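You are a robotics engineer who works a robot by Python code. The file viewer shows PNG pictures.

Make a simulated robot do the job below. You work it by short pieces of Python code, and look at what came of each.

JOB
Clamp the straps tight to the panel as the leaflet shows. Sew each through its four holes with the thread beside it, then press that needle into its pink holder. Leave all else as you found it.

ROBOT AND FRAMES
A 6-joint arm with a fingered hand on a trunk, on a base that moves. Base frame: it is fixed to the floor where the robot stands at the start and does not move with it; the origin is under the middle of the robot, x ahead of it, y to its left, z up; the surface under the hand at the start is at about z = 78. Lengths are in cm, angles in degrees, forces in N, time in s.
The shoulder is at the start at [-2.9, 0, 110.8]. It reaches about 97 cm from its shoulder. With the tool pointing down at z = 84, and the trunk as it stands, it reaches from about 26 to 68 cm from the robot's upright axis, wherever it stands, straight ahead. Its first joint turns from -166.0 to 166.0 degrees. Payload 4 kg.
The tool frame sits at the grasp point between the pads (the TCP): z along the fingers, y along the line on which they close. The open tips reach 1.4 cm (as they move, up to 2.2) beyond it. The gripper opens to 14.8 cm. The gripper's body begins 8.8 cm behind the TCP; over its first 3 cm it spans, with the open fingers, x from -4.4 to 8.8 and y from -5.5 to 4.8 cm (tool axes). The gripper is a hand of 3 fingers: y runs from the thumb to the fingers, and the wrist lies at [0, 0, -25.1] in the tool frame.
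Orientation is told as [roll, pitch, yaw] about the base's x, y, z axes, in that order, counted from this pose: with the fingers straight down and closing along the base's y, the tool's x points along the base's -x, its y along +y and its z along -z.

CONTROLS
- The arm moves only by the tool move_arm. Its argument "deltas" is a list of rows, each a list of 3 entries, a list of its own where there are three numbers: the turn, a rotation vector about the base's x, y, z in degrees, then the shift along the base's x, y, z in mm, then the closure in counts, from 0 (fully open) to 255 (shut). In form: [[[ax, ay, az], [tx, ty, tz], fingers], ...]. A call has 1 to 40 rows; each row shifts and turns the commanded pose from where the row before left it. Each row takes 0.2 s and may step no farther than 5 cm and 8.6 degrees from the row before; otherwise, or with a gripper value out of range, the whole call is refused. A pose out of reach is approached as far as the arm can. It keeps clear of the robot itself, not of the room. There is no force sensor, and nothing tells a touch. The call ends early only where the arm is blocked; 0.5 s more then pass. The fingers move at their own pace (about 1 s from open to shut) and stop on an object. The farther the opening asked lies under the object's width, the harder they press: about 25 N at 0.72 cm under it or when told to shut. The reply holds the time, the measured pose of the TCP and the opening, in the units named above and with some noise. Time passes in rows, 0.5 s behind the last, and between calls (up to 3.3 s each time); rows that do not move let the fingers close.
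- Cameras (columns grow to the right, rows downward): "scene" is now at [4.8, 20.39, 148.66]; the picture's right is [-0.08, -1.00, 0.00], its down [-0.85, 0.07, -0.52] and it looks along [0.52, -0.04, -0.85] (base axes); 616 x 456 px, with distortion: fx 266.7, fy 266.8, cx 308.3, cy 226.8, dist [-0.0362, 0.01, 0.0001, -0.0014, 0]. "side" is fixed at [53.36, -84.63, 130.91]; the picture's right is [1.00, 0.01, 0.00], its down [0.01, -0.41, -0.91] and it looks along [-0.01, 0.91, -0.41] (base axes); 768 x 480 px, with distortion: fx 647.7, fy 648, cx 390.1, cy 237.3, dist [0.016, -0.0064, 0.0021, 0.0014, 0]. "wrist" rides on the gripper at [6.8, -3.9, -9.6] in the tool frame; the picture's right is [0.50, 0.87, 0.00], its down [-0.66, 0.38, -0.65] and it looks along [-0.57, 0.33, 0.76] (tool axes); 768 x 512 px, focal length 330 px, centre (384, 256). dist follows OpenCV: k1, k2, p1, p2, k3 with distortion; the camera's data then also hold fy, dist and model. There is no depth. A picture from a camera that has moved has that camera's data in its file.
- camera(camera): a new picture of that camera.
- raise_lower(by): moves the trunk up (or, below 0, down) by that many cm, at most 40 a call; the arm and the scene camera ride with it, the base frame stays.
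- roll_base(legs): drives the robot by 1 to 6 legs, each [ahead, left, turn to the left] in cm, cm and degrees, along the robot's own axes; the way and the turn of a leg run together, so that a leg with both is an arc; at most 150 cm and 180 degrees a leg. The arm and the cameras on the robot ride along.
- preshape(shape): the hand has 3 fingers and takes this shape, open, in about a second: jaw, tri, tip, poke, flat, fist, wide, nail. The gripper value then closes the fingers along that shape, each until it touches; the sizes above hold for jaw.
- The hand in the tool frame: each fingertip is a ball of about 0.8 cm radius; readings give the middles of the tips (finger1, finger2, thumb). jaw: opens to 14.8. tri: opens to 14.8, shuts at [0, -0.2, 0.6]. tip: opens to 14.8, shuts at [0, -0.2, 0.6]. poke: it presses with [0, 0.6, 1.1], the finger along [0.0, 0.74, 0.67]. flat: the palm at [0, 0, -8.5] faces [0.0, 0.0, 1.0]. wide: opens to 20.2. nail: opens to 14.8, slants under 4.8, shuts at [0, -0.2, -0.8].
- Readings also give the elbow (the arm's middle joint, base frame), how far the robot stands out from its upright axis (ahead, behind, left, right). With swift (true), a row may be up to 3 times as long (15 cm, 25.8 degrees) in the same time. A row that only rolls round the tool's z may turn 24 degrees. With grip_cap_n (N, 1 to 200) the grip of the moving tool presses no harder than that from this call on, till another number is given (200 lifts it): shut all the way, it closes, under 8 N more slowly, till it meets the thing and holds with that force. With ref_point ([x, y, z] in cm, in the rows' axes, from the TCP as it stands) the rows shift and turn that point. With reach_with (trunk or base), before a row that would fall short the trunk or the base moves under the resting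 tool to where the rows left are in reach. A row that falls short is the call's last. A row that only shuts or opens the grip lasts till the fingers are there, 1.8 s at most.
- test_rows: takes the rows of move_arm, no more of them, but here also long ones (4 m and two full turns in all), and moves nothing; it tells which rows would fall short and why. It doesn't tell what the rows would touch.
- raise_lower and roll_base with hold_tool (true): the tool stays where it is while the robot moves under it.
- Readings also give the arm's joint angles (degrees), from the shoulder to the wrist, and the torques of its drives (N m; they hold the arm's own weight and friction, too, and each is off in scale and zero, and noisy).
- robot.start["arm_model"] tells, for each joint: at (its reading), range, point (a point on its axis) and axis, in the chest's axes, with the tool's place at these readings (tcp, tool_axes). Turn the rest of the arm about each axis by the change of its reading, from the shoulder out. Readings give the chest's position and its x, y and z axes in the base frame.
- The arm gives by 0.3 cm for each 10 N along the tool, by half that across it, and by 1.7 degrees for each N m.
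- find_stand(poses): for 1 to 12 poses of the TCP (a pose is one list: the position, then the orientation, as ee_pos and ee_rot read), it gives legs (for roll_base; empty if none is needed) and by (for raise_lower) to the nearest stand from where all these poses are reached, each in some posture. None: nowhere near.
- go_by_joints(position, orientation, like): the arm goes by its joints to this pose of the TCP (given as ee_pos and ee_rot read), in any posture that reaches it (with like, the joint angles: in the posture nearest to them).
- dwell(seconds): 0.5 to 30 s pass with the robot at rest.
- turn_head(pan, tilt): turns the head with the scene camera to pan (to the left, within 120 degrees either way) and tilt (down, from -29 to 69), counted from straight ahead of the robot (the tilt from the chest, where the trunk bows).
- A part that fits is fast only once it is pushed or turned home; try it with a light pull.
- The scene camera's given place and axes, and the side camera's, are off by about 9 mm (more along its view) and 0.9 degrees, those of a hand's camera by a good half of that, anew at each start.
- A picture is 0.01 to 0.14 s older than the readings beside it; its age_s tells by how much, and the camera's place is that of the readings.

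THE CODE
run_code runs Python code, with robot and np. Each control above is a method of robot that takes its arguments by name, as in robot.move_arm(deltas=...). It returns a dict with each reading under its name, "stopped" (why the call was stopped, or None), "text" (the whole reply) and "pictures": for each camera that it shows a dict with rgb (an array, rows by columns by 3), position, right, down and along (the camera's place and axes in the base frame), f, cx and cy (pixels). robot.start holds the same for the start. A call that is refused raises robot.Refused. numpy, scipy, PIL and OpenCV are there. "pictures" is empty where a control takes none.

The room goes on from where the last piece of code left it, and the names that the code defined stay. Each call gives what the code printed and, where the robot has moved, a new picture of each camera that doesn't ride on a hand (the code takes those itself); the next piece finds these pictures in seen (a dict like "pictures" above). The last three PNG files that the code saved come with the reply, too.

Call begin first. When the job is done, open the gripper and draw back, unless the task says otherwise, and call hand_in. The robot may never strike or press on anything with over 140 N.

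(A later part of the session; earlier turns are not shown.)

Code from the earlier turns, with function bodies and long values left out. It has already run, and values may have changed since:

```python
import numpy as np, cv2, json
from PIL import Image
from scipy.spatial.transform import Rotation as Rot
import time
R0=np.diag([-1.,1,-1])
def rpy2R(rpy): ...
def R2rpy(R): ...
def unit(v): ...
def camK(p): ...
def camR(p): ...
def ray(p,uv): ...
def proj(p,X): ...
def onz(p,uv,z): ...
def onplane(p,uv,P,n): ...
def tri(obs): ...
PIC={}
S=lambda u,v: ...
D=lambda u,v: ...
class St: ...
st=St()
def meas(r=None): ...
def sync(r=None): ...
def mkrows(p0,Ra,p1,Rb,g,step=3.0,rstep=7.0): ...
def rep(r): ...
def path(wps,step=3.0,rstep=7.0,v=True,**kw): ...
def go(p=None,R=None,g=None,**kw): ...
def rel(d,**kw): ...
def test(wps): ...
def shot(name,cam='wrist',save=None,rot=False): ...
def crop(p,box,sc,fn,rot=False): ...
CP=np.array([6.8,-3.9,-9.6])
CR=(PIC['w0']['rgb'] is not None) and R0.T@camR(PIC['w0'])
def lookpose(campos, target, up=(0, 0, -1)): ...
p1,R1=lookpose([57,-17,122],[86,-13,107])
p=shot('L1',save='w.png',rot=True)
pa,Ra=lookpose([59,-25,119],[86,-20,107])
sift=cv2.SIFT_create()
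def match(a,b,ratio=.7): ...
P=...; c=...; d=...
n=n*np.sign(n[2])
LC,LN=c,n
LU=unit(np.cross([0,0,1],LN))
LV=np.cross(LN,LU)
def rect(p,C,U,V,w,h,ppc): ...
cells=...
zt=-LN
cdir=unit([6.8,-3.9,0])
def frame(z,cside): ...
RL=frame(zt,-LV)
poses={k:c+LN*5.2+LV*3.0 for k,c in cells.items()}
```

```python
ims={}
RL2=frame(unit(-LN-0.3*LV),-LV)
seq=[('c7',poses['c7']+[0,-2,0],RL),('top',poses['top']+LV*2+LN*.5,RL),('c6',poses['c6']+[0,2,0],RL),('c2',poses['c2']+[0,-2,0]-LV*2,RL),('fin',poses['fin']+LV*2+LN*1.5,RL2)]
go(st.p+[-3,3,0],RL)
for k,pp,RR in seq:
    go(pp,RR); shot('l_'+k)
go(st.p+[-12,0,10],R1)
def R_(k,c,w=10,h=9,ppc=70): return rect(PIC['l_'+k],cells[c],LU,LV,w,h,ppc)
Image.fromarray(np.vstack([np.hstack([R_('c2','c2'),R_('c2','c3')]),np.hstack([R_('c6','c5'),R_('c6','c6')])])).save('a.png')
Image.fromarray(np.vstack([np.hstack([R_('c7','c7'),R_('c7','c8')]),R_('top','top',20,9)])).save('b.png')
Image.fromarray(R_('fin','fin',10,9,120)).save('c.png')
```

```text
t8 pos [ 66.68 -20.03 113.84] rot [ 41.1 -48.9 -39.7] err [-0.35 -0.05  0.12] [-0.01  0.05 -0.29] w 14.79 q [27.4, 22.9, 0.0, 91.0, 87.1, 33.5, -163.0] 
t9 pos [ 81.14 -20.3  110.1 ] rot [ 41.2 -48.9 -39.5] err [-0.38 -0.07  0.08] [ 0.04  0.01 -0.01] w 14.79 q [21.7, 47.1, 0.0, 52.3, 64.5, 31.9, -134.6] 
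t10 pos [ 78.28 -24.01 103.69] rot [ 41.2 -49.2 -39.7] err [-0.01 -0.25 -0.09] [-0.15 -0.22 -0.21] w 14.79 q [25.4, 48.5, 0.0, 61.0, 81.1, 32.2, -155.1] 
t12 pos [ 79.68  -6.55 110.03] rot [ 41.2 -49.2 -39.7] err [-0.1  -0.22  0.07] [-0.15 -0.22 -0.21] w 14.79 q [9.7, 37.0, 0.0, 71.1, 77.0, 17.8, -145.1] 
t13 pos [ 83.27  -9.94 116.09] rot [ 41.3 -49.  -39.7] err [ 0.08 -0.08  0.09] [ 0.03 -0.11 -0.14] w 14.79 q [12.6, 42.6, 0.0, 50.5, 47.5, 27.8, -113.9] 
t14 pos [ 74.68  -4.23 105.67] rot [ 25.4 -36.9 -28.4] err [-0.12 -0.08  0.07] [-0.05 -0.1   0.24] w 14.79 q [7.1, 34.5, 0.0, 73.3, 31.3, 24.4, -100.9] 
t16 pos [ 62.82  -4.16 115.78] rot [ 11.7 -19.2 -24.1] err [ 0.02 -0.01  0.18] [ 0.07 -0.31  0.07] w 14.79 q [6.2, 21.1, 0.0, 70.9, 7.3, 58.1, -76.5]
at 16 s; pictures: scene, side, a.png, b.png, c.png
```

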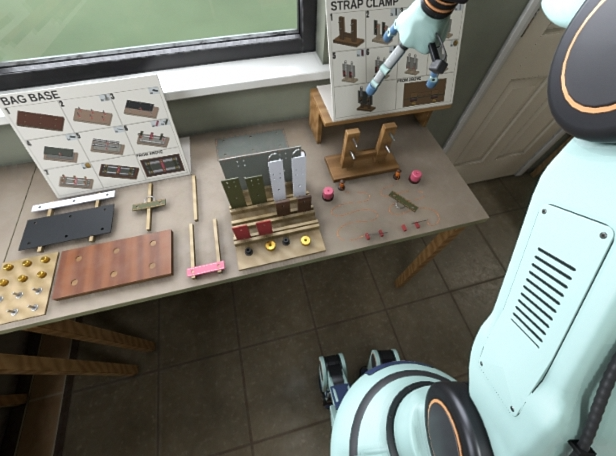

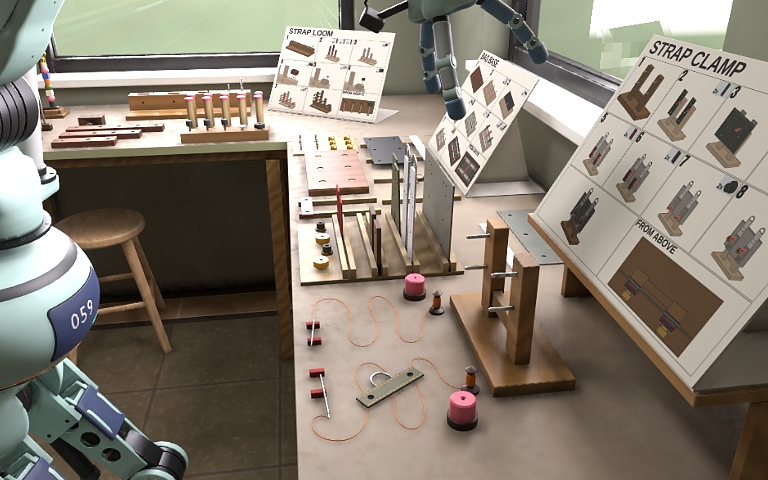

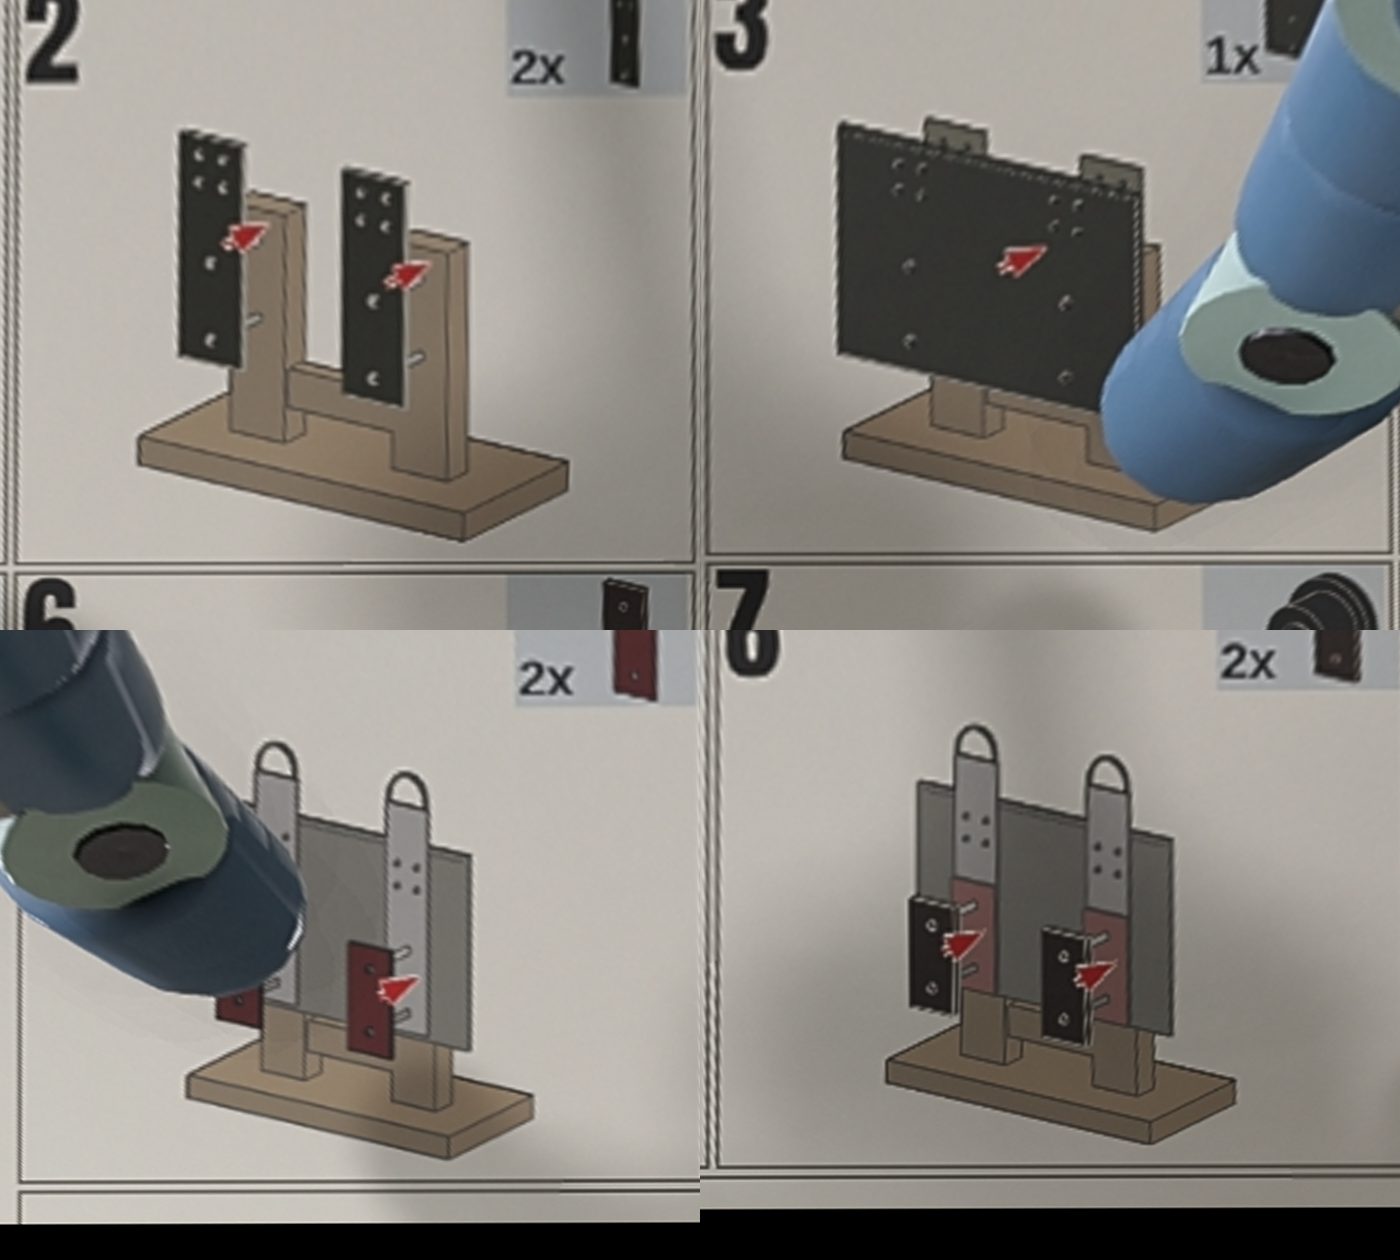

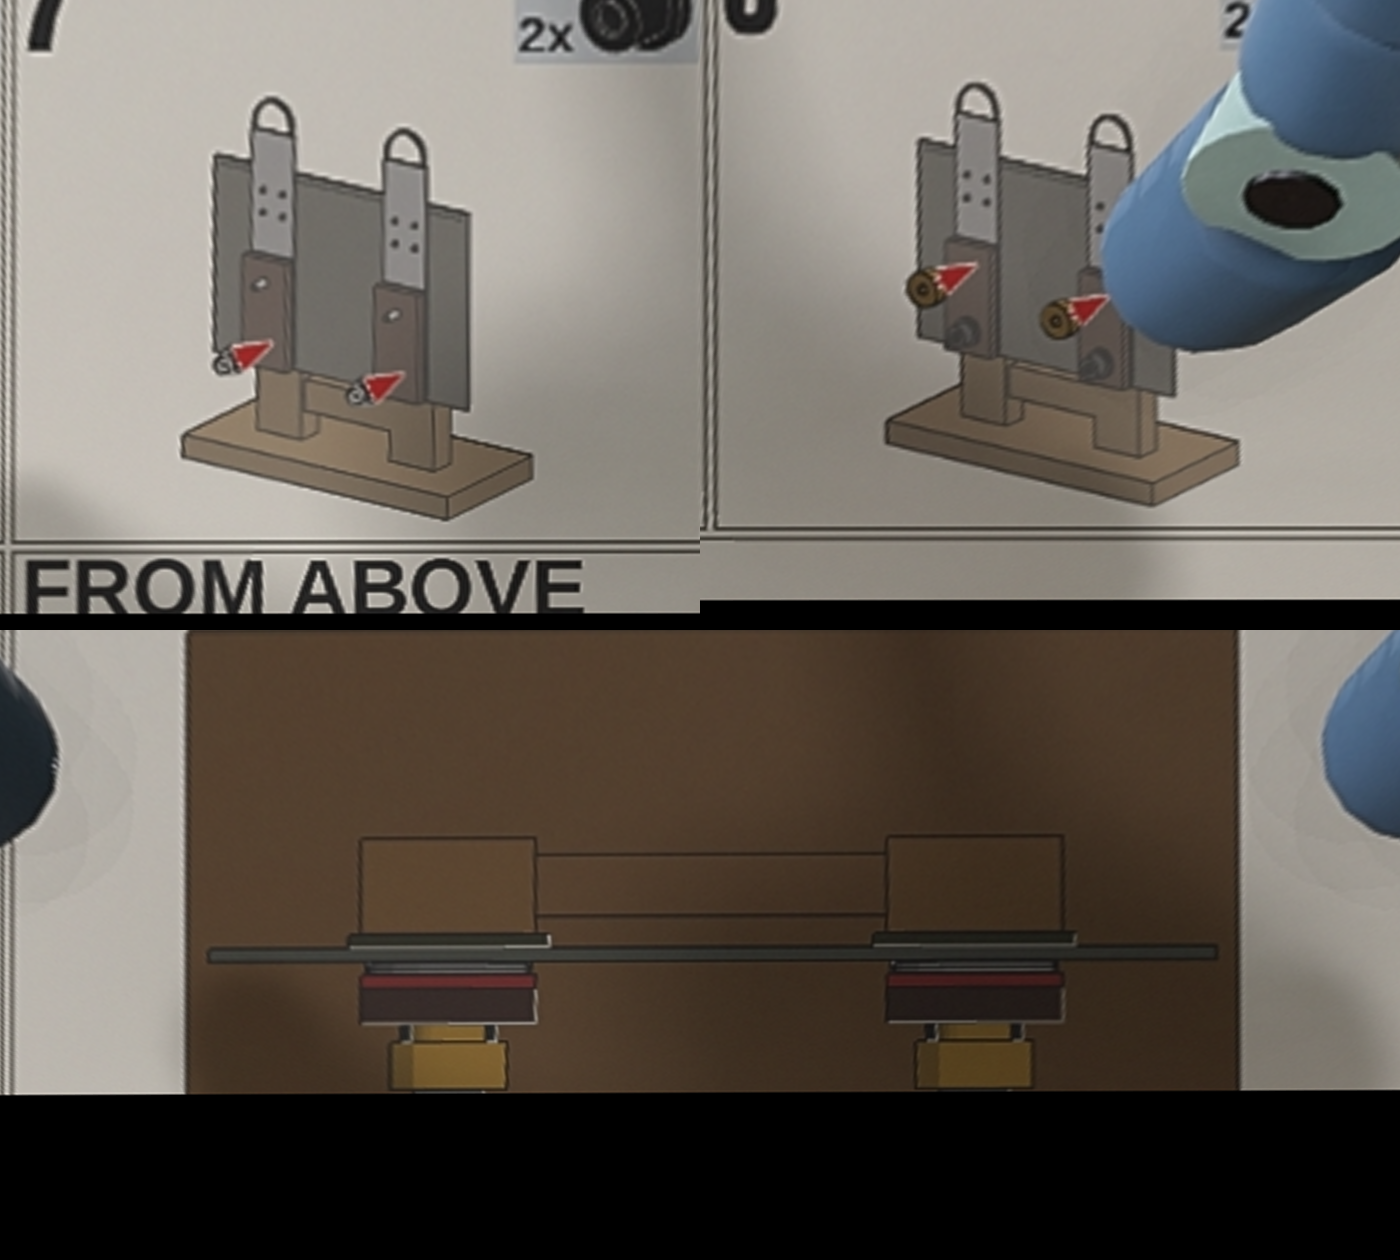

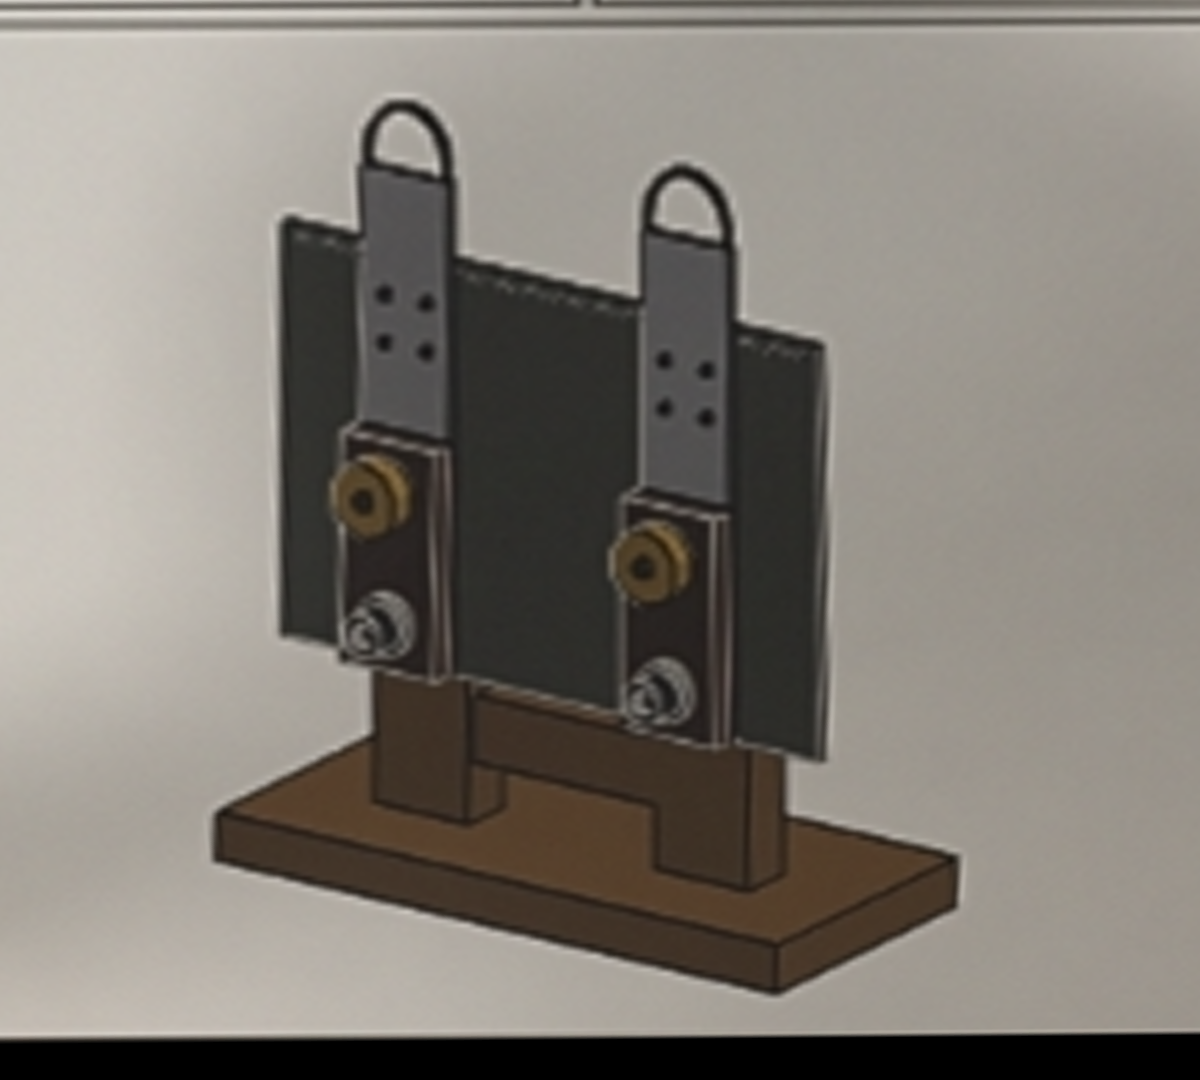

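```python
a=[];b=[];t0=time.time()
for i in range(8):
    r=robot.camera(camera='wrist');p=r['pictures']['wrist'];a.append(np.r_[p['position'],Rot.from_matrix(camR(p)@CR.T@st.R.T).as_rotvec(degrees=True)])
print(r.keys(),time.time()-t0);t0=time.time()
for i in range(8):
    r=robot.dwell(seconds=.5);b.append(np.r_[r['ee_pos'],r['ee_rot'],r['joint torques'],r['joint angles']])
print(time.time()-t0)
np.set_printoptions(precision=3)
print(np.array(a));print(np.array(b));print(st.p,R2rpy(st.R),st.p+st.R@CP)
print(r['text'])
```

```text
dict_keys(['stopped', 'text', 'taken', 'pictures']) 4.577906131744385
2.0916645526885986
[[ 51.91   -5.62  121.61    0.119  -0.231   0.068]
 [ 51.91   -5.62  121.61    0.119  -0.231   0.068]
 [ 51.91   -5.62  121.61    0.119  -0.231   0.068]
 [ 51.91   -5.62  121.61    0.119  -0.231   0.068]
 [ 51.91   -5.62  121.61    0.119  -0.231   0.068]
 [ 51.91   -5.62  121.61    0.119  -0.231   0.068]
 [ 51.91   -5.62  121.61    0.119  -0.231   0.068]
 [ 51.91   -5.62  121.61    0.119  -0.231   0.068]]
[[ 62.87  -4.15 115.75  11.7  -19.1  -24.1    0.2  -15.     0.53 -10.92  -0.18  -0.44  -0.15   6.2   21.3    0.    70.8    7.4   58.2  -76.5 ]
 [ 62.87  -4.15 115.74  11.7  -19.1  -24.1    0.16 -15.49   0.46 -10.7   -0.18  -0.42  -0.19   6.2   21.3    0.    70.8    7.4   58.2  -76.5 ]
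 [ 62.87  -4.15 115.75  11.7  -19.1  -24.1    0.03 -15.48   0.54 -10.76  -0.19  -0.43  -0.11   6.2   21.3    0.    70.8    7.4   58.2  -76.5 ]
 [ 62.87  -4.15 115.75  11.7  -19.1  -24.1    0.22 -15.29   0.68 -10.7   -0.15  -0.39  -0.22   6.2   21.3    0.    70.8    7.4   58.2  -76.5 ]
 [ 62.87  -4.15 115.74  11.7  -19.1  -24.1    0.23 -15.54   0.77 -11.06  -0.19  -0.37  -0.09   6.2   21.3    0.    70.8    7.4   58.2  -76.5 ]
 [ 62.87  -4.15 115.75  11.7  -19.1  -24.1    0.16 -15.26   0.47 -10.41  -0.2   -0.42  -0.11   6.2   21.3    0.    70.8    7.4   58.2  -76.5 ]
 [ 62.87  -4.15 115.75  11.7  -19.1  -24.1    0.3  -15.59   0.63 -10.74  -0.21  -0.34  -0.13   6.2   21.3    0.    70.8    7.4   58.2  -76.5 ]
 [ 62.87  -4.15 115.74  11.7  -19.1  -24.1    0.37 -15.39   0.49 -10.74  -0.22  -0.42  -0.12   6.2   21.3    0.    70.8    7.4   58.2  -76.5 ]]
[ 62.796  -4.153 115.603] [ 11.495 -18.942 -24.101] [ 52.026  -5.618 121.559]
t: 19.9
ee_pos: [62.87, -4.15, 115.74]
ee_rot: [11.7, -19.1, -24.1]
grip_width: 14.79
shape: jaw
fingertips: [[7.13, 4.1, 0.57], [-7.13, 4.11, 0.59], [0.02, -8.19, 0.58]]
joint angles: [6.2, 21.3, 0.0, 70.8, 7.4, 58.2, -76.5]
joint torques: [0.37, -15.39, 0.49, -10.74, -0.22, -0.42, -0.12]
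elbow: [18.8, -1.67, 141.49]
trunk travel left (down, up): [-25.9, 5.8]
robot x, y, heading: [-0.2, -0.0, 0.3]
stands out: [71.7, 28.8, 34.0, 26.0]
chest position: [-6.02, -0.1, 111.2]
chest axes: [[0.9891, 0.0, -0.1474], [0.0, 1.0, 0.0], [0.1474, 0.0, 0.9891]]
head pan, tilt: [-4.6, 58.6]
at 20 s; pictures: scene, side
```

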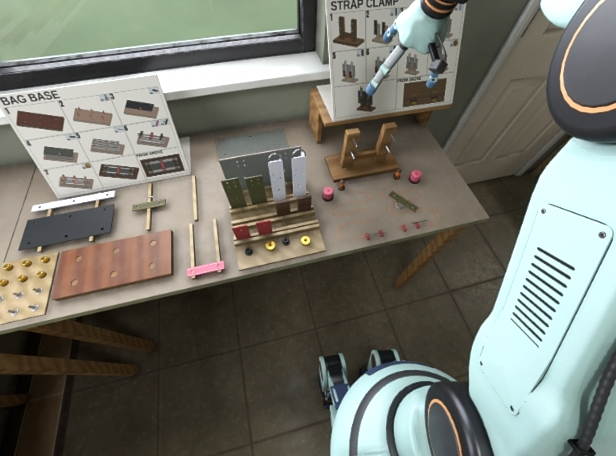

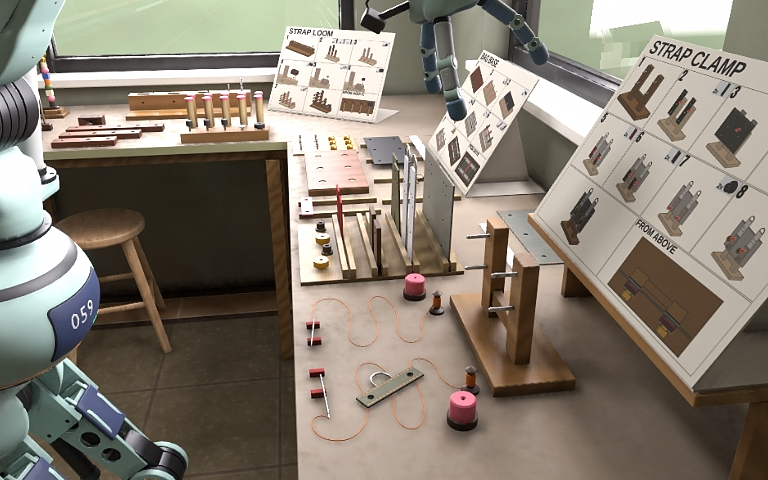

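```python
np.set_printoptions(precision=2)
TIPS=np.array([[7.1,4.1,.6],[-7.1,4.1,.6],[0,-8.2,.6]])
def Rz(a): return Rot.from_euler('z',a,degrees=True).as_matrix()
def Rx(a): return Rot.from_euler('x',a,degrees=True).as_matrix()
def Ry(a): return Rot.from_euler('y',a,degrees=True).as_matrix()
views=[([48,-8,112],[67,-5,88]),([48,10,114],[64,-3,88]),([52,-24,112],[64,-4,88]),([40,-6,108],[66,-5,90]),([42,-10,116],[50,-8,78]),
([32,8,116],[50,16,84]),([30,22,114],[52,26,86]),([34,38,116],[50,24,86]),([48,2,120],[52,22,84]),([42,24,122],[50,24,80])]
VP=[]
for c,t in views:
    pp,RR=lookpose(c,t); VP.append((pp,RR))
    print(pp,R2rpy(RR),(pp+TIPS@RR.T).round(0).tolist(),test([(pp,RR)])[:120].split('\n')[0])
```

```text
[ 55.39  -6.85 102.12] [ -1.02   1.85 -21.08] [[50.0, -0.0, 102.0], [63.0, -6.0, 101.0], [52.0, -15.0, 102.0]] every row is in reach
[ 53.75   5.3  104.08] [ -1.17   2.11 -69.15] [[55.0, 13.0, 104.0], [60.0, 0.0, 103.0], [46.0, 2.0, 104.0]] every row is in reach
[ 56.33 -16.82 102.88] [ 1.72 -2.89 28.96] [[48.0, -17.0, 102.0], [61.0, -10.0, 103.0], [60.0, -24.0, 102.0]] every row is in reach
[ 49.99  -5.64 100.67] [  7.41 -12.5  -28.64] [[46.0, 1.0, 99.0], [58.0, -5.0, 102.0], [46.0, -13.0, 99.0]] every row is in reach
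[ 44.23  -9.46 103.82] [-15.22  24.48 -19.33] [[39.0, -4.0, 105.0], [51.0, -8.0, 99.0], [42.0, -17.0, 105.0]] every row is in reach
[ 37.68  10.5  105.27] [-4.6   7.98 -6.4 ] [[31.0, 15.0, 105.0], [45.0, 14.0, 103.0], [37.0, 2.0, 105.0]] every row is in reach
[ 37.35  23.31 104.1 ] [ -1.07   1.94 -19.75] [[32.0, 30.0, 104.0], [45.0, 25.0, 103.0], [35.0, 16.0, 104.0]] every row is in reach
[ 39.17  33.45 105.69] [ -2.72   4.78 -71.34] [[41.0, 42.0, 105.0], [45.0, 28.0, 104.0], [31.0, 31.0, 105.0]] every row is in reach
[ 49.16   7.69 109.05] [-5.67  9.78 48.16] [[41.0, 5.0, 109.0], [51.0, 15.0, 107.0], [55.0, 2.0, 109.0]] every row is in reach
[ 43.98  23.98 109.77] [-16.11  25.7  -33.75] [[40.0, 31.0, 111.0], [51.0, 24.0, 105.0], [40.0, 17.0, 111.0]] every row is in reach
at 20 s; pictures: scene, side
```

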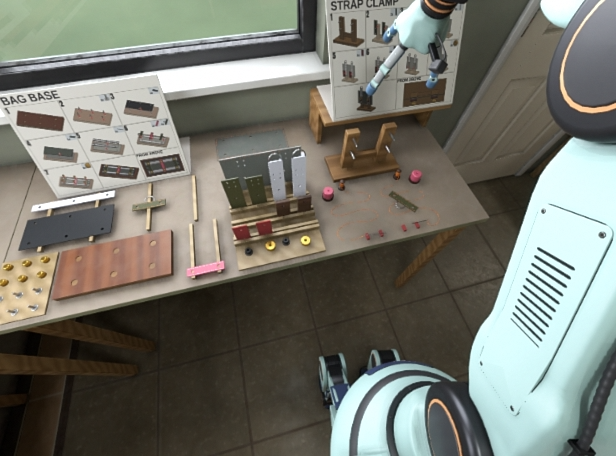

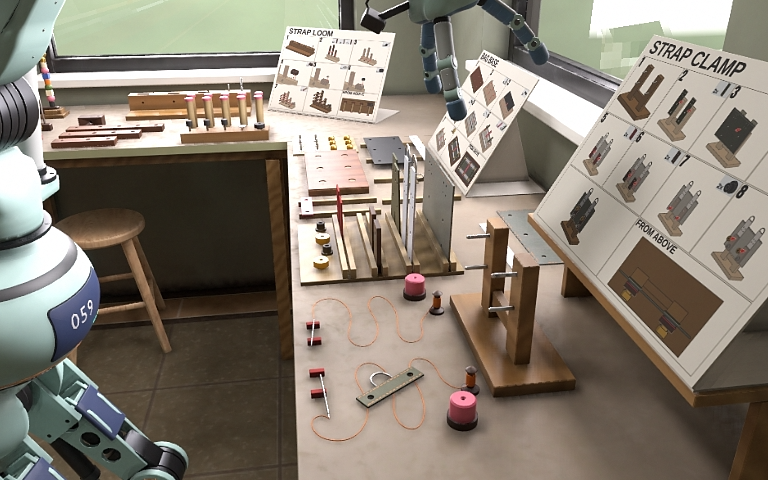

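```python
print(tri([(PIC['s0'],S(298,610)),(PIC['d0'],D(378,343))]),tri([(PIC['s0'],S(403,585)),(PIC['d0'],D(523,470))]))
def snap(name,save=None,rot=True,dw=.5):
    if dw: st.last=robot.dwell(seconds=dw)
    p=shot(name,save=save,rot=rot); p['q']=st.last['joint angles']; p['chest']=(st.last['chest position'],st.last['chest axes']); return p
for i,(pp,RR) in enumerate(VP):
    if i>=5 or i==1: pp=pp+[0,0,2]
    if i==5: go([42,-4,108],RR)
    go(pp,RR); snap('V%d'%i)
for fn,k in (('a.png','V3'),('b.png','V6'),('c.png','V4')):
    crop(k,(0,0,768,512),2,fn,True)
```

```text
(array([ 55.43,  24.57, 100.24]), [array([1.6, 5.6]), array([ 5.4, -6.2])]) (array([63.39, 17.59, 94.9 ]), [array([1.2, 4.4]), array([ 5.1, -5.7])])
t22 pos [ 55.37  -6.98 102.1 ] rot [ -0.9   1.6 -21.2] err [-0.02 -0.13 -0.02] [ 0.02 -0.28 -0.12] w 14.79 q [6.9, 30.1, 0.0, 75.4, 0.6, 67.9, -76.0] 
t24 pos [ 53.67   5.18 106.21] rot [ -1.3   2.  -69.2] err [-0.08 -0.12  0.13] [-0.15  0.08 -0.04] w 14.79 q [-4.7, 25.1, 0.0, 77.1, 1.0, 71.1, -16.4] 
t28 pos [ 56.14 -16.84 103.05] rot [ 1.7 -2.9 28.8] err [-0.19 -0.02  0.17] [-0.01 -0.02 -0.16] w 14.79 q [18.2, 32.7, 0.0, 69.7, 6.4, 68.8, -139.2] 
t30 pos [ 49.81  -5.6  100.84] rot [  7.4 -12.7 -28.6] err [-0.18  0.04  0.17] [-0.11 -0.17  0.04] w 14.79 q [7.5, 13.8, 0.0, 107.1, 5.7, 36.4, -73.7] 
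t33 pos [ 44.18  -9.51 104.08] rot [-15.1  24.3 -19.2] err [-0.05 -0.05  0.26] [ 0.04 -0.21  0.08] w 14.79 q [6.8, 30.0, 0.0, 77.3, -8.8, 90.9, -79.1] 
t35 pos [ 41.88  -4.08 108.17] rot [-4.6  7.7 -6.2] err [-0.12 -0.08  0.17] [-0.03 -0.28  0.2 ] w 14.79 q [3.1, 10.5, 0.0, 97.6, -4.0, 71.5, -85.8] 
t36 pos [ 37.62  10.52 107.35] rot [-4.7  7.7 -6.3] err [-0.06  0.02  0.08] [-0.13 -0.27  0.11] w 14.79 q [-16.6, 7.6, 0.0, 103.7, -4.0, 69.6, -65.8] 
t38 pos [ 37.29  23.5  106.23] rot [ -1.1   1.7 -19.8] err [-0.06  0.19  0.13] [-0.11 -0.21 -0.05] w 14.79 q [-32.1, 11.1, 0.0, 101.3, -4.3, 62.3, -36.2] 
t40 pos [ 39.12  33.37 107.82] rot [ -3.    4.5 -71.3] err [-0.05 -0.08  0.13] [-0.35  0.17  0.06] w 14.79 q [-38.5, 20.9, 0.0, 84.4, 0.0, 69.3, 19.4] 
t45 pos [ 49.18   7.76 111.38] rot [-5.4  9.7 48.2] err [0.02 0.07 0.33] [ 0.24  0.15 -0.01] w 14.79 q [-14.3, 18.7, 0.0, 80.0, -12.3, 78.4, -121.4] 
t48 pos [ 44.    24.07 112.  ] rot [-16.1  25.5 -33.7] err [0.02 0.09 0.23] [-0.1  -0.17  0.04] w 14.79 q [-23.5, 37.5, 0.0, 52.2, 8.9, 109.9, -34.8]
at 49 s; pictures: scene, side, a.png, b.png, c.png
```

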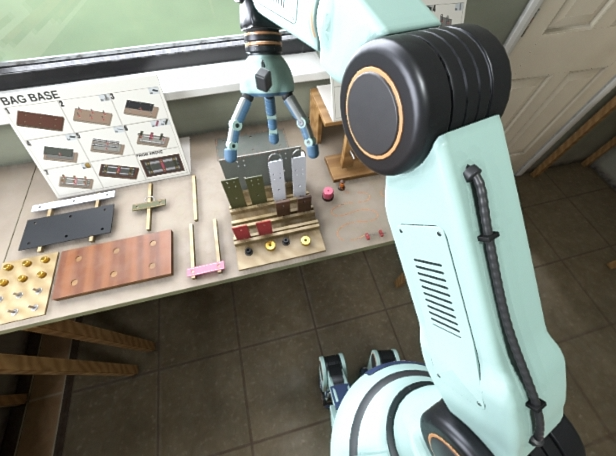

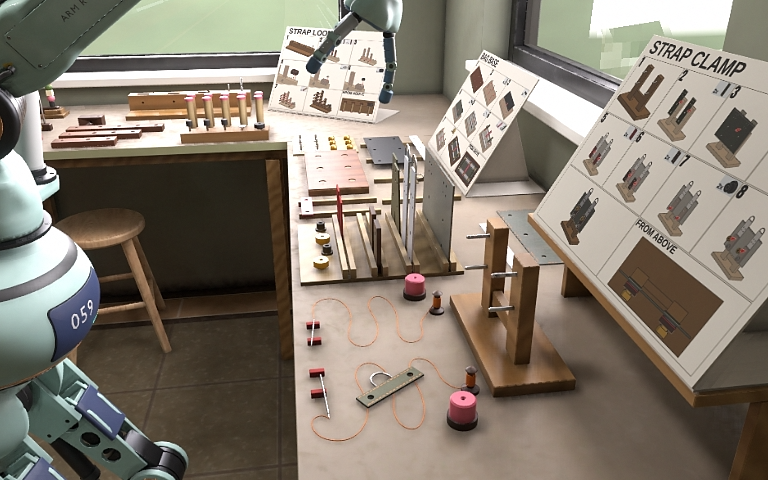

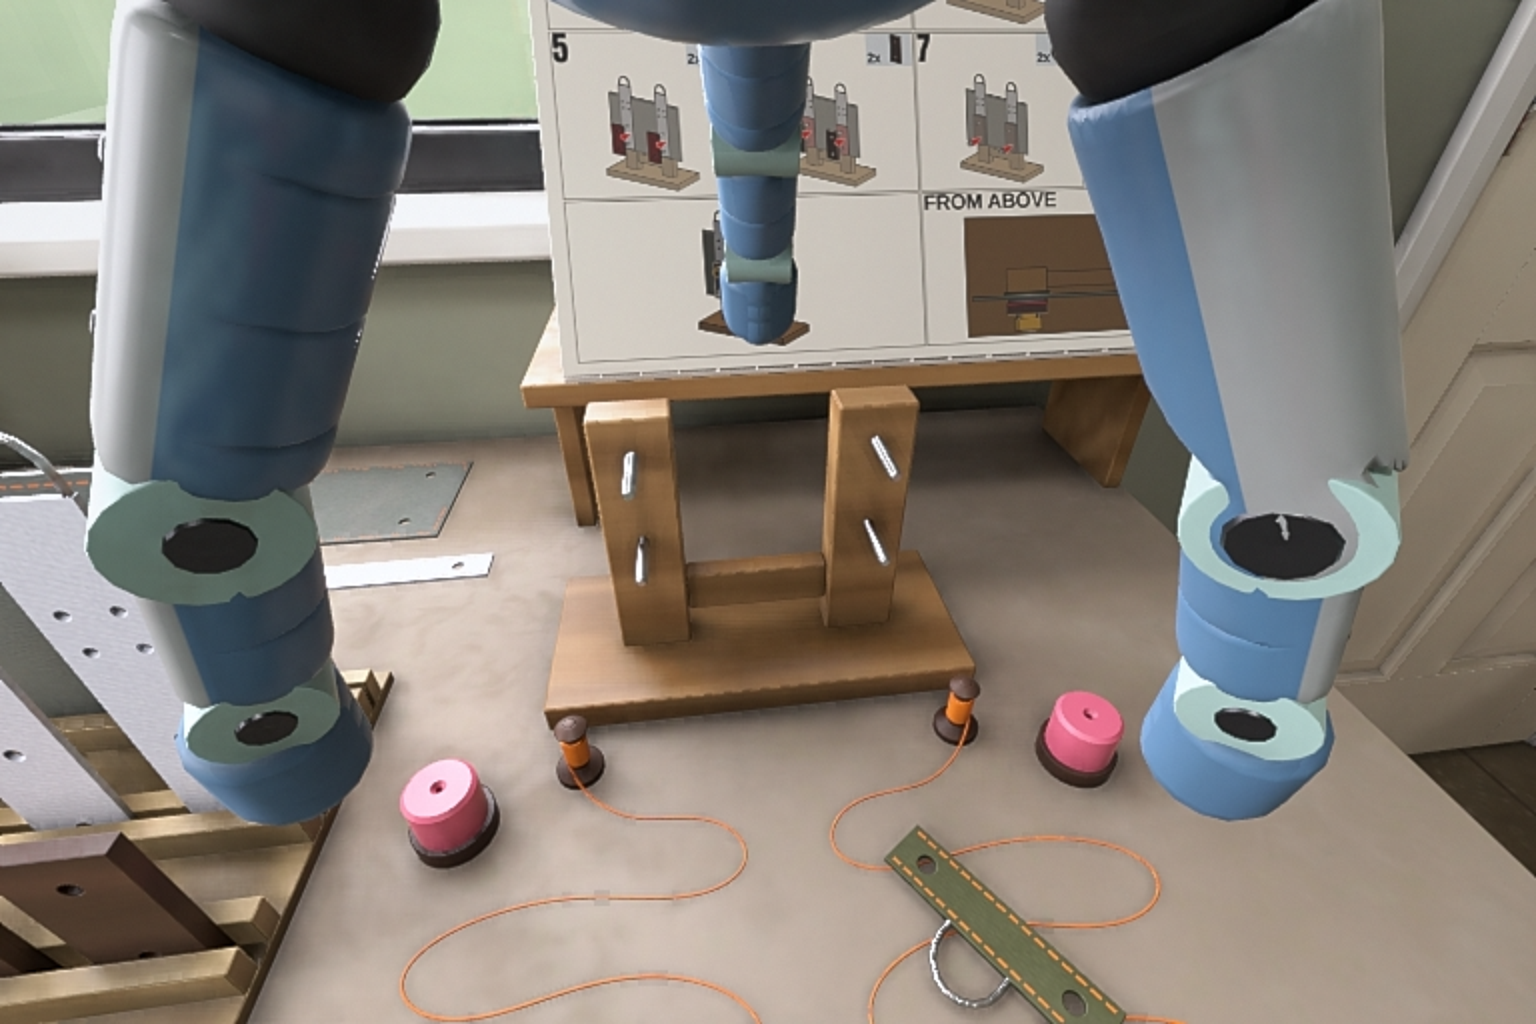

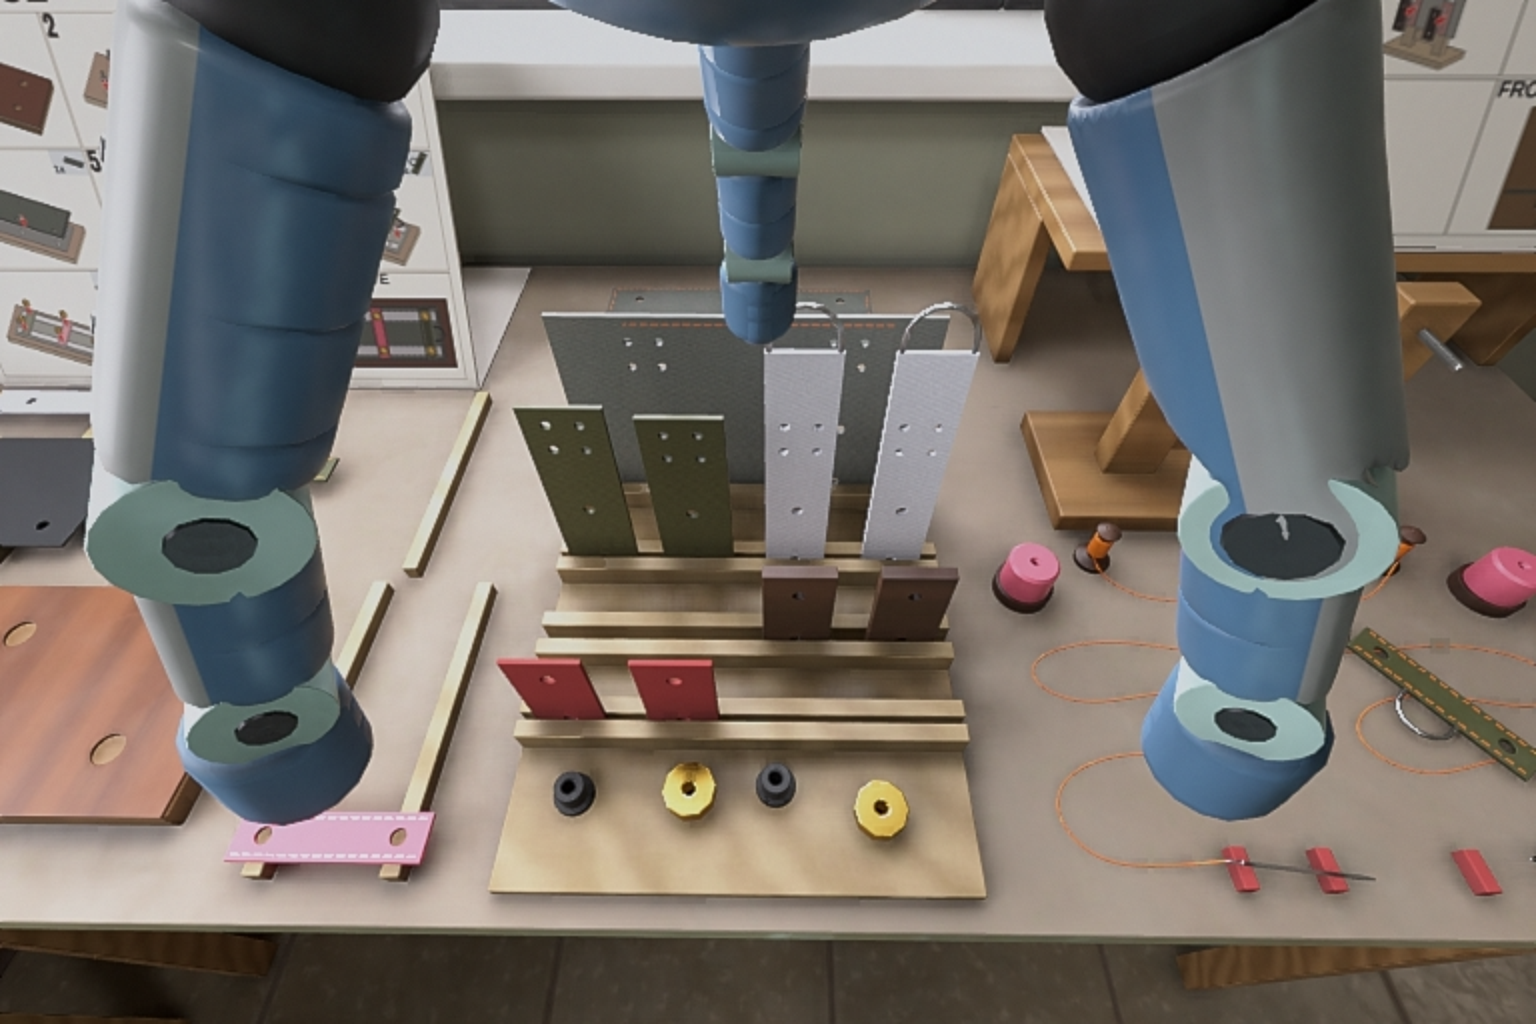

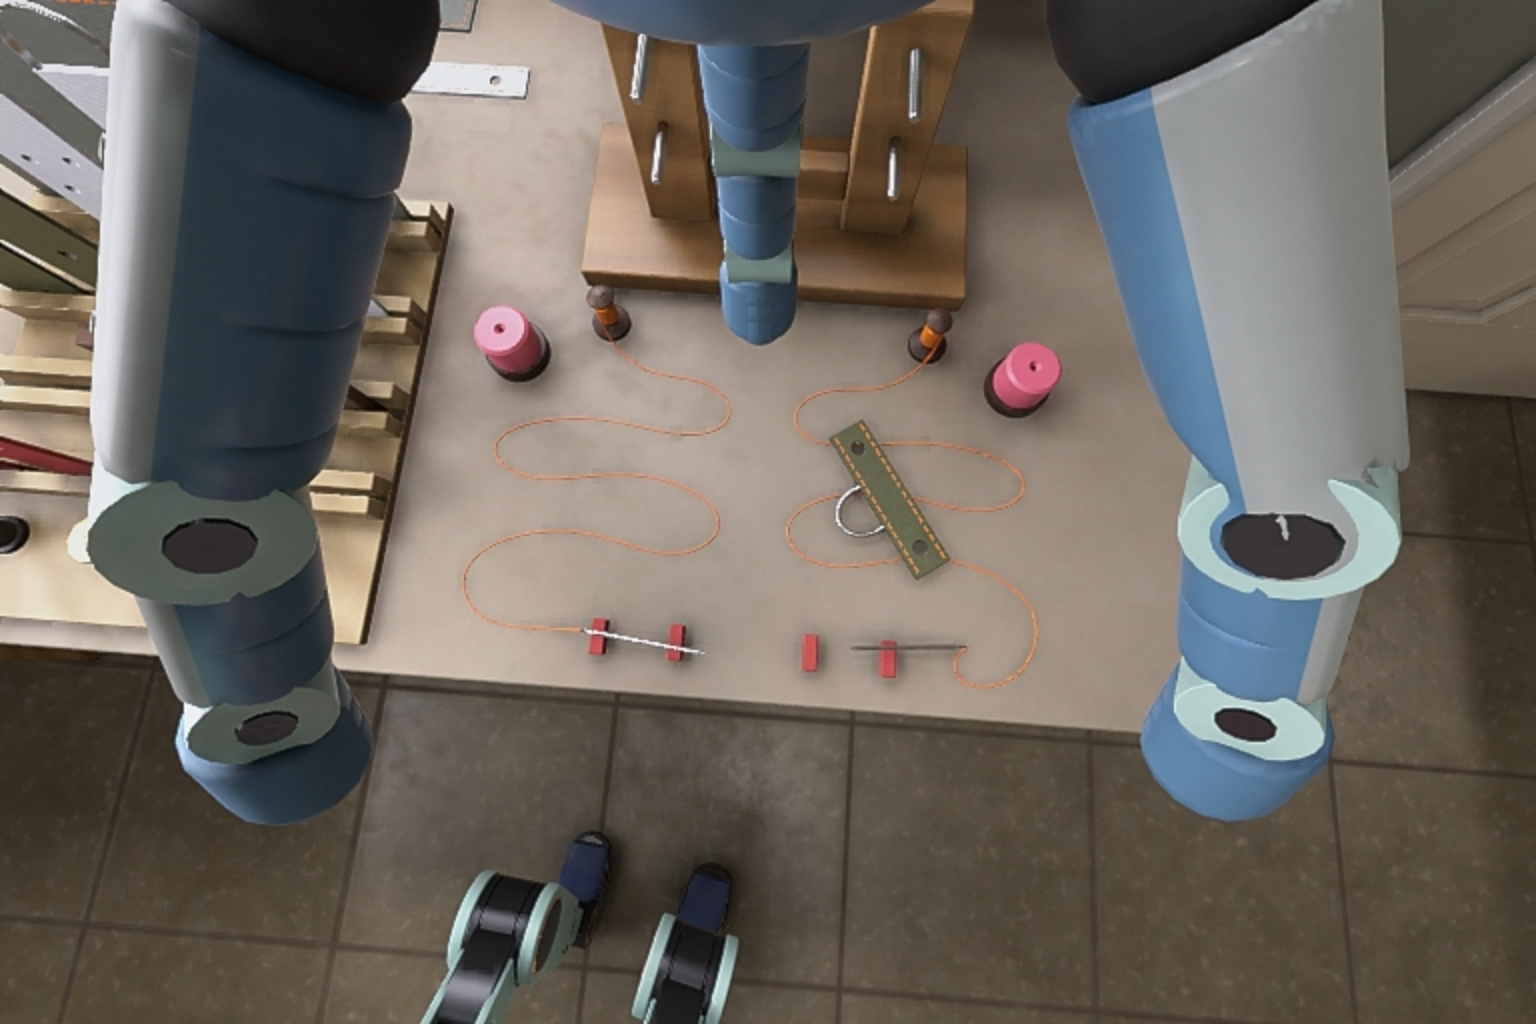

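```python
from scipy.optimize import least_squares
from scipy.sparse import lil_matrix
names=[k for k in PIC if PIC[k].get('cam')=='wrist']
stack=np.array([PIC[k]['rgb'] for k in names]).astype('f4')
# hand mask (open jaw)
HM=np.zeros((512,768),np.uint8)
for poly in ([(80,0),(460,0),(430,120),(345,480),(390,760),(330,845),(220,835),(160,750),(70,560)],[(540,0),(950,0),(830,60),(810,340),(760,365),(705,330),(685,60)],[(1030,0),(1400,0),(1425,480),(1350,760),(1260,840),(1170,820),(1125,740),(1165,480),(1050,130)]):
    cv2.fillPoly(HM,[np.array([(767.5-u/2,511.5-v/2) for u,v in poly]).astype(np.int32)],255)
sift=cv2.SIFT_create(contrastThreshold=0.015,enable_precise_upscale=True) if 'enable_precise_upscale' in cv2.SIFT_create.__doc__ else cv2.SIFT_create(contrastThreshold=0.015)
print(cv2.__version__,'enable_precise_upscale' in cv2.SIFT_create.__doc__)
FE={}
def feats(k):
    if k not in FE:
        kp,de=sift.detectAndCompute(cv2.cvtColor(PIC[k]['rgb'],cv2.COLOR_RGB2GRAY),255-HM)
        FE[k]=(np.array([x.pt for x in kp]),de,np.array([x.size for x in kp]))
    return FE[k]
def rays(p,uv):
    d=np.c_[(uv[:,0]-p['cx'])/p['f'],(uv[:,1]-p['cy'])/p['f'],np.ones(len(uv))]@camR(p).T
    return d/np.linalg.norm(d,axis=1)[:,None]
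def tracks(names,thr=0.015):
    par={}
    def f(x):
        while par.setdefault(x,x)!=x: x=par[x]
        return x
    for i,a in enumerate(names):
        for b in names[i+1:]:
            ua,da,sa=feats(a);ub,db,sb=feats(b)
            m=cv2.BFMatcher().knnMatch(da,db,k=2)
            m=np.array([(x.queryIdx,x.trainIdx) for x,y in m if x.distance<.75*y.distance and x.distance<250])
            if len(m)==0: continue
            ra=rays(PIC[a],ua[m[:,0]]);rb=rays(PIC[b],ub[m[:,1]]);t=unit(PIC[b]['position']-PIC[a]['position'])
            n=np.cross(t,ra);n/=np.linalg.norm(n,axis=1)[:,None]
            ok=(np.abs((n*rb).sum(1))<thr)&(sa[m[:,0]]<10)&(sb[m[:,1]]<10)
            for x,y in m[ok]: par[f((a,x))]=f((b,y))
    T={}
    for x in list(par): T.setdefault(f(x),[]).append(x)
    out=[]
    for t in T.values():
        if len(set(a for a,_ in t))<len(t) or len(t)<2: continue
        ob=[(a,FE[a][0][i]) for a,i in t]
        try: X,e=tri([(PIC[a],u) for a,u in ob])
        except Exception: continue
        if np.abs(e).max()<5 and all(8<np.dot(X-PIC[a]['position'],PIC[a]['along'])<130 for a,_ in ob): out.append((X,ob,t))
    return out
t0=time.time();TR=tracks(names);print(len(TR),time.time()-t0,{k:sum(any(a==k for a,_ in t[1]) for t in TR) for k in names})
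```

```text
4.12.0 True
739 7.2221598625183105 {'L1': 219, 'L2': 207, 'L3': 153, 'l_c7': 87, 'l_top': 80, 'l_c6': 135, 'l_c2': 101, 'l_fin': 138, 'V0': 41, 'V1': 81, 'V2': 67, 'V3': 76, 'V4': 107, 'V5': 58, 'V6': 68, 'V7': 48, 'V8': 50, 'V9': 110}
at 49 s; pictures: none, as the robot has not moved
```

```python
import scipy.sparse as sp, scipy.sparse.linalg as spl
def skew(v):
    v=np.atleast_2d(v);K=np.zeros((len(v),3,3));K[:,0,1]=-v[:,2];K[:,0,2]=v[:,1];K[:,1,0]=v[:,2];K[:,1,2]=-v[:,0];K[:,2,0]=-v[:,1];K[:,2,1]=v[:,0];return K
def rv2R(v): return Rot.from_rotvec(v).as_matrix()
def R2rv(R): return Rot.from_matrix(R).as_rotvec()
def BA(names,TR,prior,sp_=.15,sr_=.2,it=12,f0=330.2,fitf=True,init=None):
    # prior: list of (pos,R) camera poses; common mount error he (cam frame) is estimated
    idx={k:i for i,k in enumerate(names)}
    ci=np.array([idx[a] for t in TR for a,_ in t[1]]);pi=np.array([j for j,t in enumerate(TR) for _ in t[1]]);uv=np.array([u for t in TR for _,u in t[1]])
    X=np.array([t[0] for t in TR]);C=np.array([p for p,_ in prior],float);R=np.array([r for _,r in prior]);C0=C.copy();R0_=R.copy()
    he=np.zeros(6);K=np.array([f0,383.5,255.5,0]);n=len(names);m=len(X);N=len(uv)
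    for k in range(it):
        Xc=np.einsum('nji,nj->ni',R[ci],X[pi]-C[ci]);x=Xc[:,:2]/Xc[:,2:];r2=(x**2).sum(1)[:,None]
        e=K[0]*x*(1+K[3]*r2)+K[1:3]-uv;en=np.linalg.norm(e,axis=1);sc=max(.4,3*.6**k);w=1/np.sqrt(1+(en/sc)**2)/.3
        Jp=np.zeros((N,2,3));Jp[:,0,0]=Jp[:,1,1]=K[0]/Xc[:,2];Jp[:,:,2]=-K[0]*x/Xc[:,2:]
        JX=Jp@R[ci].transpose(0,2,1);Jr=Jp@skew(Xc)
        JK=np.zeros((N,2,4));JK[:,:,0]=x;JK[:,0,1]=JK[:,1,2]=1;JK[:,:,3]=K[0]*x*r2
        J=np.concatenate([-JX,Jr,JK,JX],2)*w[:,None,None]
        col=np.concatenate([ci[:,None]*6+np.arange(6),np.tile(6*n+6+np.arange(4),(N,1)),6*n+10+pi[:,None]*3+np.arange(3)],1)
        A=sp.csr_matrix((J.ravel(),(np.repeat(np.arange(2*N),13),np.repeat(col,2,0).ravel())),shape=(2*N,6*n+10+3*m));b=(e*w[:,None]).ravel()
        B=sp.lil_matrix((6*n+10,6*n+10+3*m));bb=np.zeros(6*n+10)
        for i in range(n):
            B[6*i:6*i+3,6*i:6*i+3]=np.eye(3)/sp_;B[6*i:6*i+3,6*n:6*n+3]=-R0_[i]/sp_;bb[6*i:6*i+3]=(C[i]-C0[i]-R0_[i]@he[:3])/sp_
            s_=np.radians(sr_);B[6*i+3:6*i+6,6*i+3:6*i+6]=np.eye(3)/s_;B[6*i+3:6*i+6,6*n+3:6*n+6]=-np.eye(3)/s_;bb[6*i+3:6*i+6]=(R2rv(R0_[i].T@R[i])-he[3:])/s_
        sg=np.array([.6,.6,.6,.02,.02,.02]+([5,3,3,.02] if fitf else [1e-4]*4));cur=np.r_[he,K-[f0,383.5,255.5,0]]
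        for i in range(10):B[6*n+i,6*n+i]=1/sg[i];bb[6*n+i]=cur[i]/sg[i]
        A=sp.vstack([A,B.tocsr()]);b=np.r_[b,bb];H=(A.T@A+1e-4*sp.eye(A.shape[1])).tocsc()
        d=-spl.spsolve(H,A.T@b)
        for i in range(n):C[i]+=d[6*i:6*i+3];R[i]=R[i]@rv2R(d[6*i+3:6*i+6])
        he+=d[6*n:6*n+6];K+=d[6*n+6:6*n+10];X+=d[6*n+10:].reshape(-1,3)
    res=np.array([np.r_[C[i]-C0[i]-R0_[i]@he[:3],np.degrees(R0_[i]@(R2rv(R0_[i].T@R[i])-he[3:]))] for i in range(n)])
    return dict(C=C,R=R,X=X,he=he,K=K,res=res,en=en,pi=pi,ci=ci)
CRn=Rot.from_matrix(CR).as_matrix()
for lab,pr in (('cam',[(PIC[k]['position'],Rot.from_matrix(camR(PIC[k])).as_matrix()) for k in names]),('ee',[(PIC[k]['tp']+PIC[k]['tR']@CP,PIC[k]['tR']@CRn) for k in names]),('cmd',[(PIC[k]['cp']+PIC[k]['cR']@CP,PIC[k]['cR']@CRn) for k in names])):
    o=BA(names,TR,pr);print(lab,'he',o['he'][:3],np.degrees(o['he'][3:]),'K',o['K'].round(4).tolist(),'med',np.median(o['en']),'rms',np.sqrt((o['res']**2).mean(0)))
    print(o['res'])
```

```text
cam he [-0.14 -0.07 -0.34] [ 0.2  -0.07  0.2 ] K [330.1338, 383.8523, 255.5241, 0.0008] med 0.11684101791271369 rms [0.06 0.09 0.08 0.07 0.07 0.06]
[[ 0.02  0.07 -0.04  0.03 -0.13 -0.11]
 [-0.01  0.07 -0.1  -0.08 -0.04 -0.07]
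 [-0.05 -0.07  0.07 -0.02  0.05 -0.05]
 [ 0.02 -0.01 -0.11 -0.1   0.08  0.11]
 [ 0.13 -0.06 -0.03 -0.    0.02  0.07]
 [ 0.02  0.13 -0.07 -0.03  0.13  0.  ]
 [-0.09  0.04  0.1  -0.1  -0.04  0.01]
 [-0.05 -0.09  0.03 -0.   -0.09 -0.  ]
 [ 0.02  0.06 -0.08  0.11 -0.08 -0.02]
 [ 0.1  -0.13  0.18  0.1   0.14  0.04]
 [-0.04 -0.1   0.05  0.05 -0.05  0.02]
 [ 0.05  0.1   0.12 -0.07  0.01 -0.05]
 [ 0.01 -0.04  0.02 -0.02 -0.11 -0.09]
 [ 0.08  0.06  0.03 -0.07 -0.    0.02]
 [ 0.03 -0.12  0.06  0.05  0.   -0.02]
 [-0.11  0.11 -0.06  0.07  0.06 -0.12]
 [-0.02  0.07 -0.03  0.06  0.04  0.06]
 [-0.1  -0.1  -0.13  0.06  0.01  0.  ]]
ee he [-0.2  -0.06 -0.4 ] [ 0.18 -0.04  0.33] K [330.1109, 383.8512, 255.5675, 0.0009] med 0.11649703005369742 rms [0.04 0.08 0.07 0.06 0.07 0.07]
[[-0.04  0.09  0.   -0.06 -0.12 -0.05]
 [ 0.02 -0.04 -0.09 -0.01 -0.15 -0.03]
 [ 0.   -0.01  0.11 -0.05 -0.01 -0.02]
 [ 0.04 -0.03 -0.08 -0.06  0.05  0.05]
 [-0.04 -0.01  0.02  0.06 -0.    0.15]
 [ 0.07  0.15  0.02  0.05  0.08  0.  ]
 [-0.06 -0.11 -0.06 -0.11  0.07 -0.01]
 [ 0.03 -0.03 -0.02 -0.08 -0.06 -0.  ]
 [-0.02  0.06  0.04  0.05 -0.04  0.06]
 [-0.   -0.15  0.08  0.15  0.12  0.08]
 [ 0.02 -0.08 -0.    0.04  0.02  0.05]
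 [ 0.04  0.14 -0.02 -0.05 -0.   -0.13]
 [ 0.03 -0.   -0.02  0.   -0.07 -0.01]
 [ 0.05 -0.    0.02 -0.04  0.06  0.02]
 [ 0.03 -0.13  0.16  0.04  0.04 -0.07]
 [-0.06  0.09 -0.05  0.01 -0.03 -0.16]
 [-0.05  0.03 -0.07  0.04 -0.04  0.01]
 [-0.05  0.03 -0.05 -0.   -0.01 -0.01]]
cmd he [-0.22 -0.01 -0.44] [-0.01 -0.02  0.13] K [330.1343, 383.7808, 255.5586, 0.0004] med 0.11698137456377881 rms [0.08 0.09 0.06 0.09 0.09 0.09]
[[-0.04  0.12 -0.08  0.15  0.03 -0.07]
 [ 0.01  0.06 -0.01 -0.11 -0.07 -0.02]
 [ 0.11 -0.01  0.02 -0.15 -0.03 -0.02]
 [-0.24  0.03 -0.02  0.06  0.14  0.12]
 [ 0.08 -0.11 -0.1   0.   -0.09  0.04]
 [ 0.06  0.07  0.02 -0.02 -0.03 -0.13]
 [ 0.1  -0.05 -0.02 -0.    0.05 -0.06]
 [ 0.01 -0.06 -0.03 -0.05 -0.06  0.25]
 [ 0.02  0.03 -0.08  0.08 -0.17 -0.12]
 [-0.02 -0.23  0.08  0.23  0.12  0.05]
 [-0.08 -0.04  0.1  -0.04  0.   -0.02]
 [ 0.02  0.16  0.04 -0.08  0.12  0.03]
 [-0.01 -0.01  0.1  -0.05 -0.15 -0.01]
 [ 0.06 -0.01 -0.05 -0.11  0.01  0.06]
 [-0.04  0.08  0.02  0.06 -0.06  0.04]
 [-0.07 -0.07 -0.09 -0.02  0.1   0.  ]
 [ 0.06  0.02  0.06  0.03  0.06 -0.12]
 [-0.04  0.01  0.05  0.06 -0.06 -0.04]]
at 49 s; pictures: none, as the robot has not moved
```

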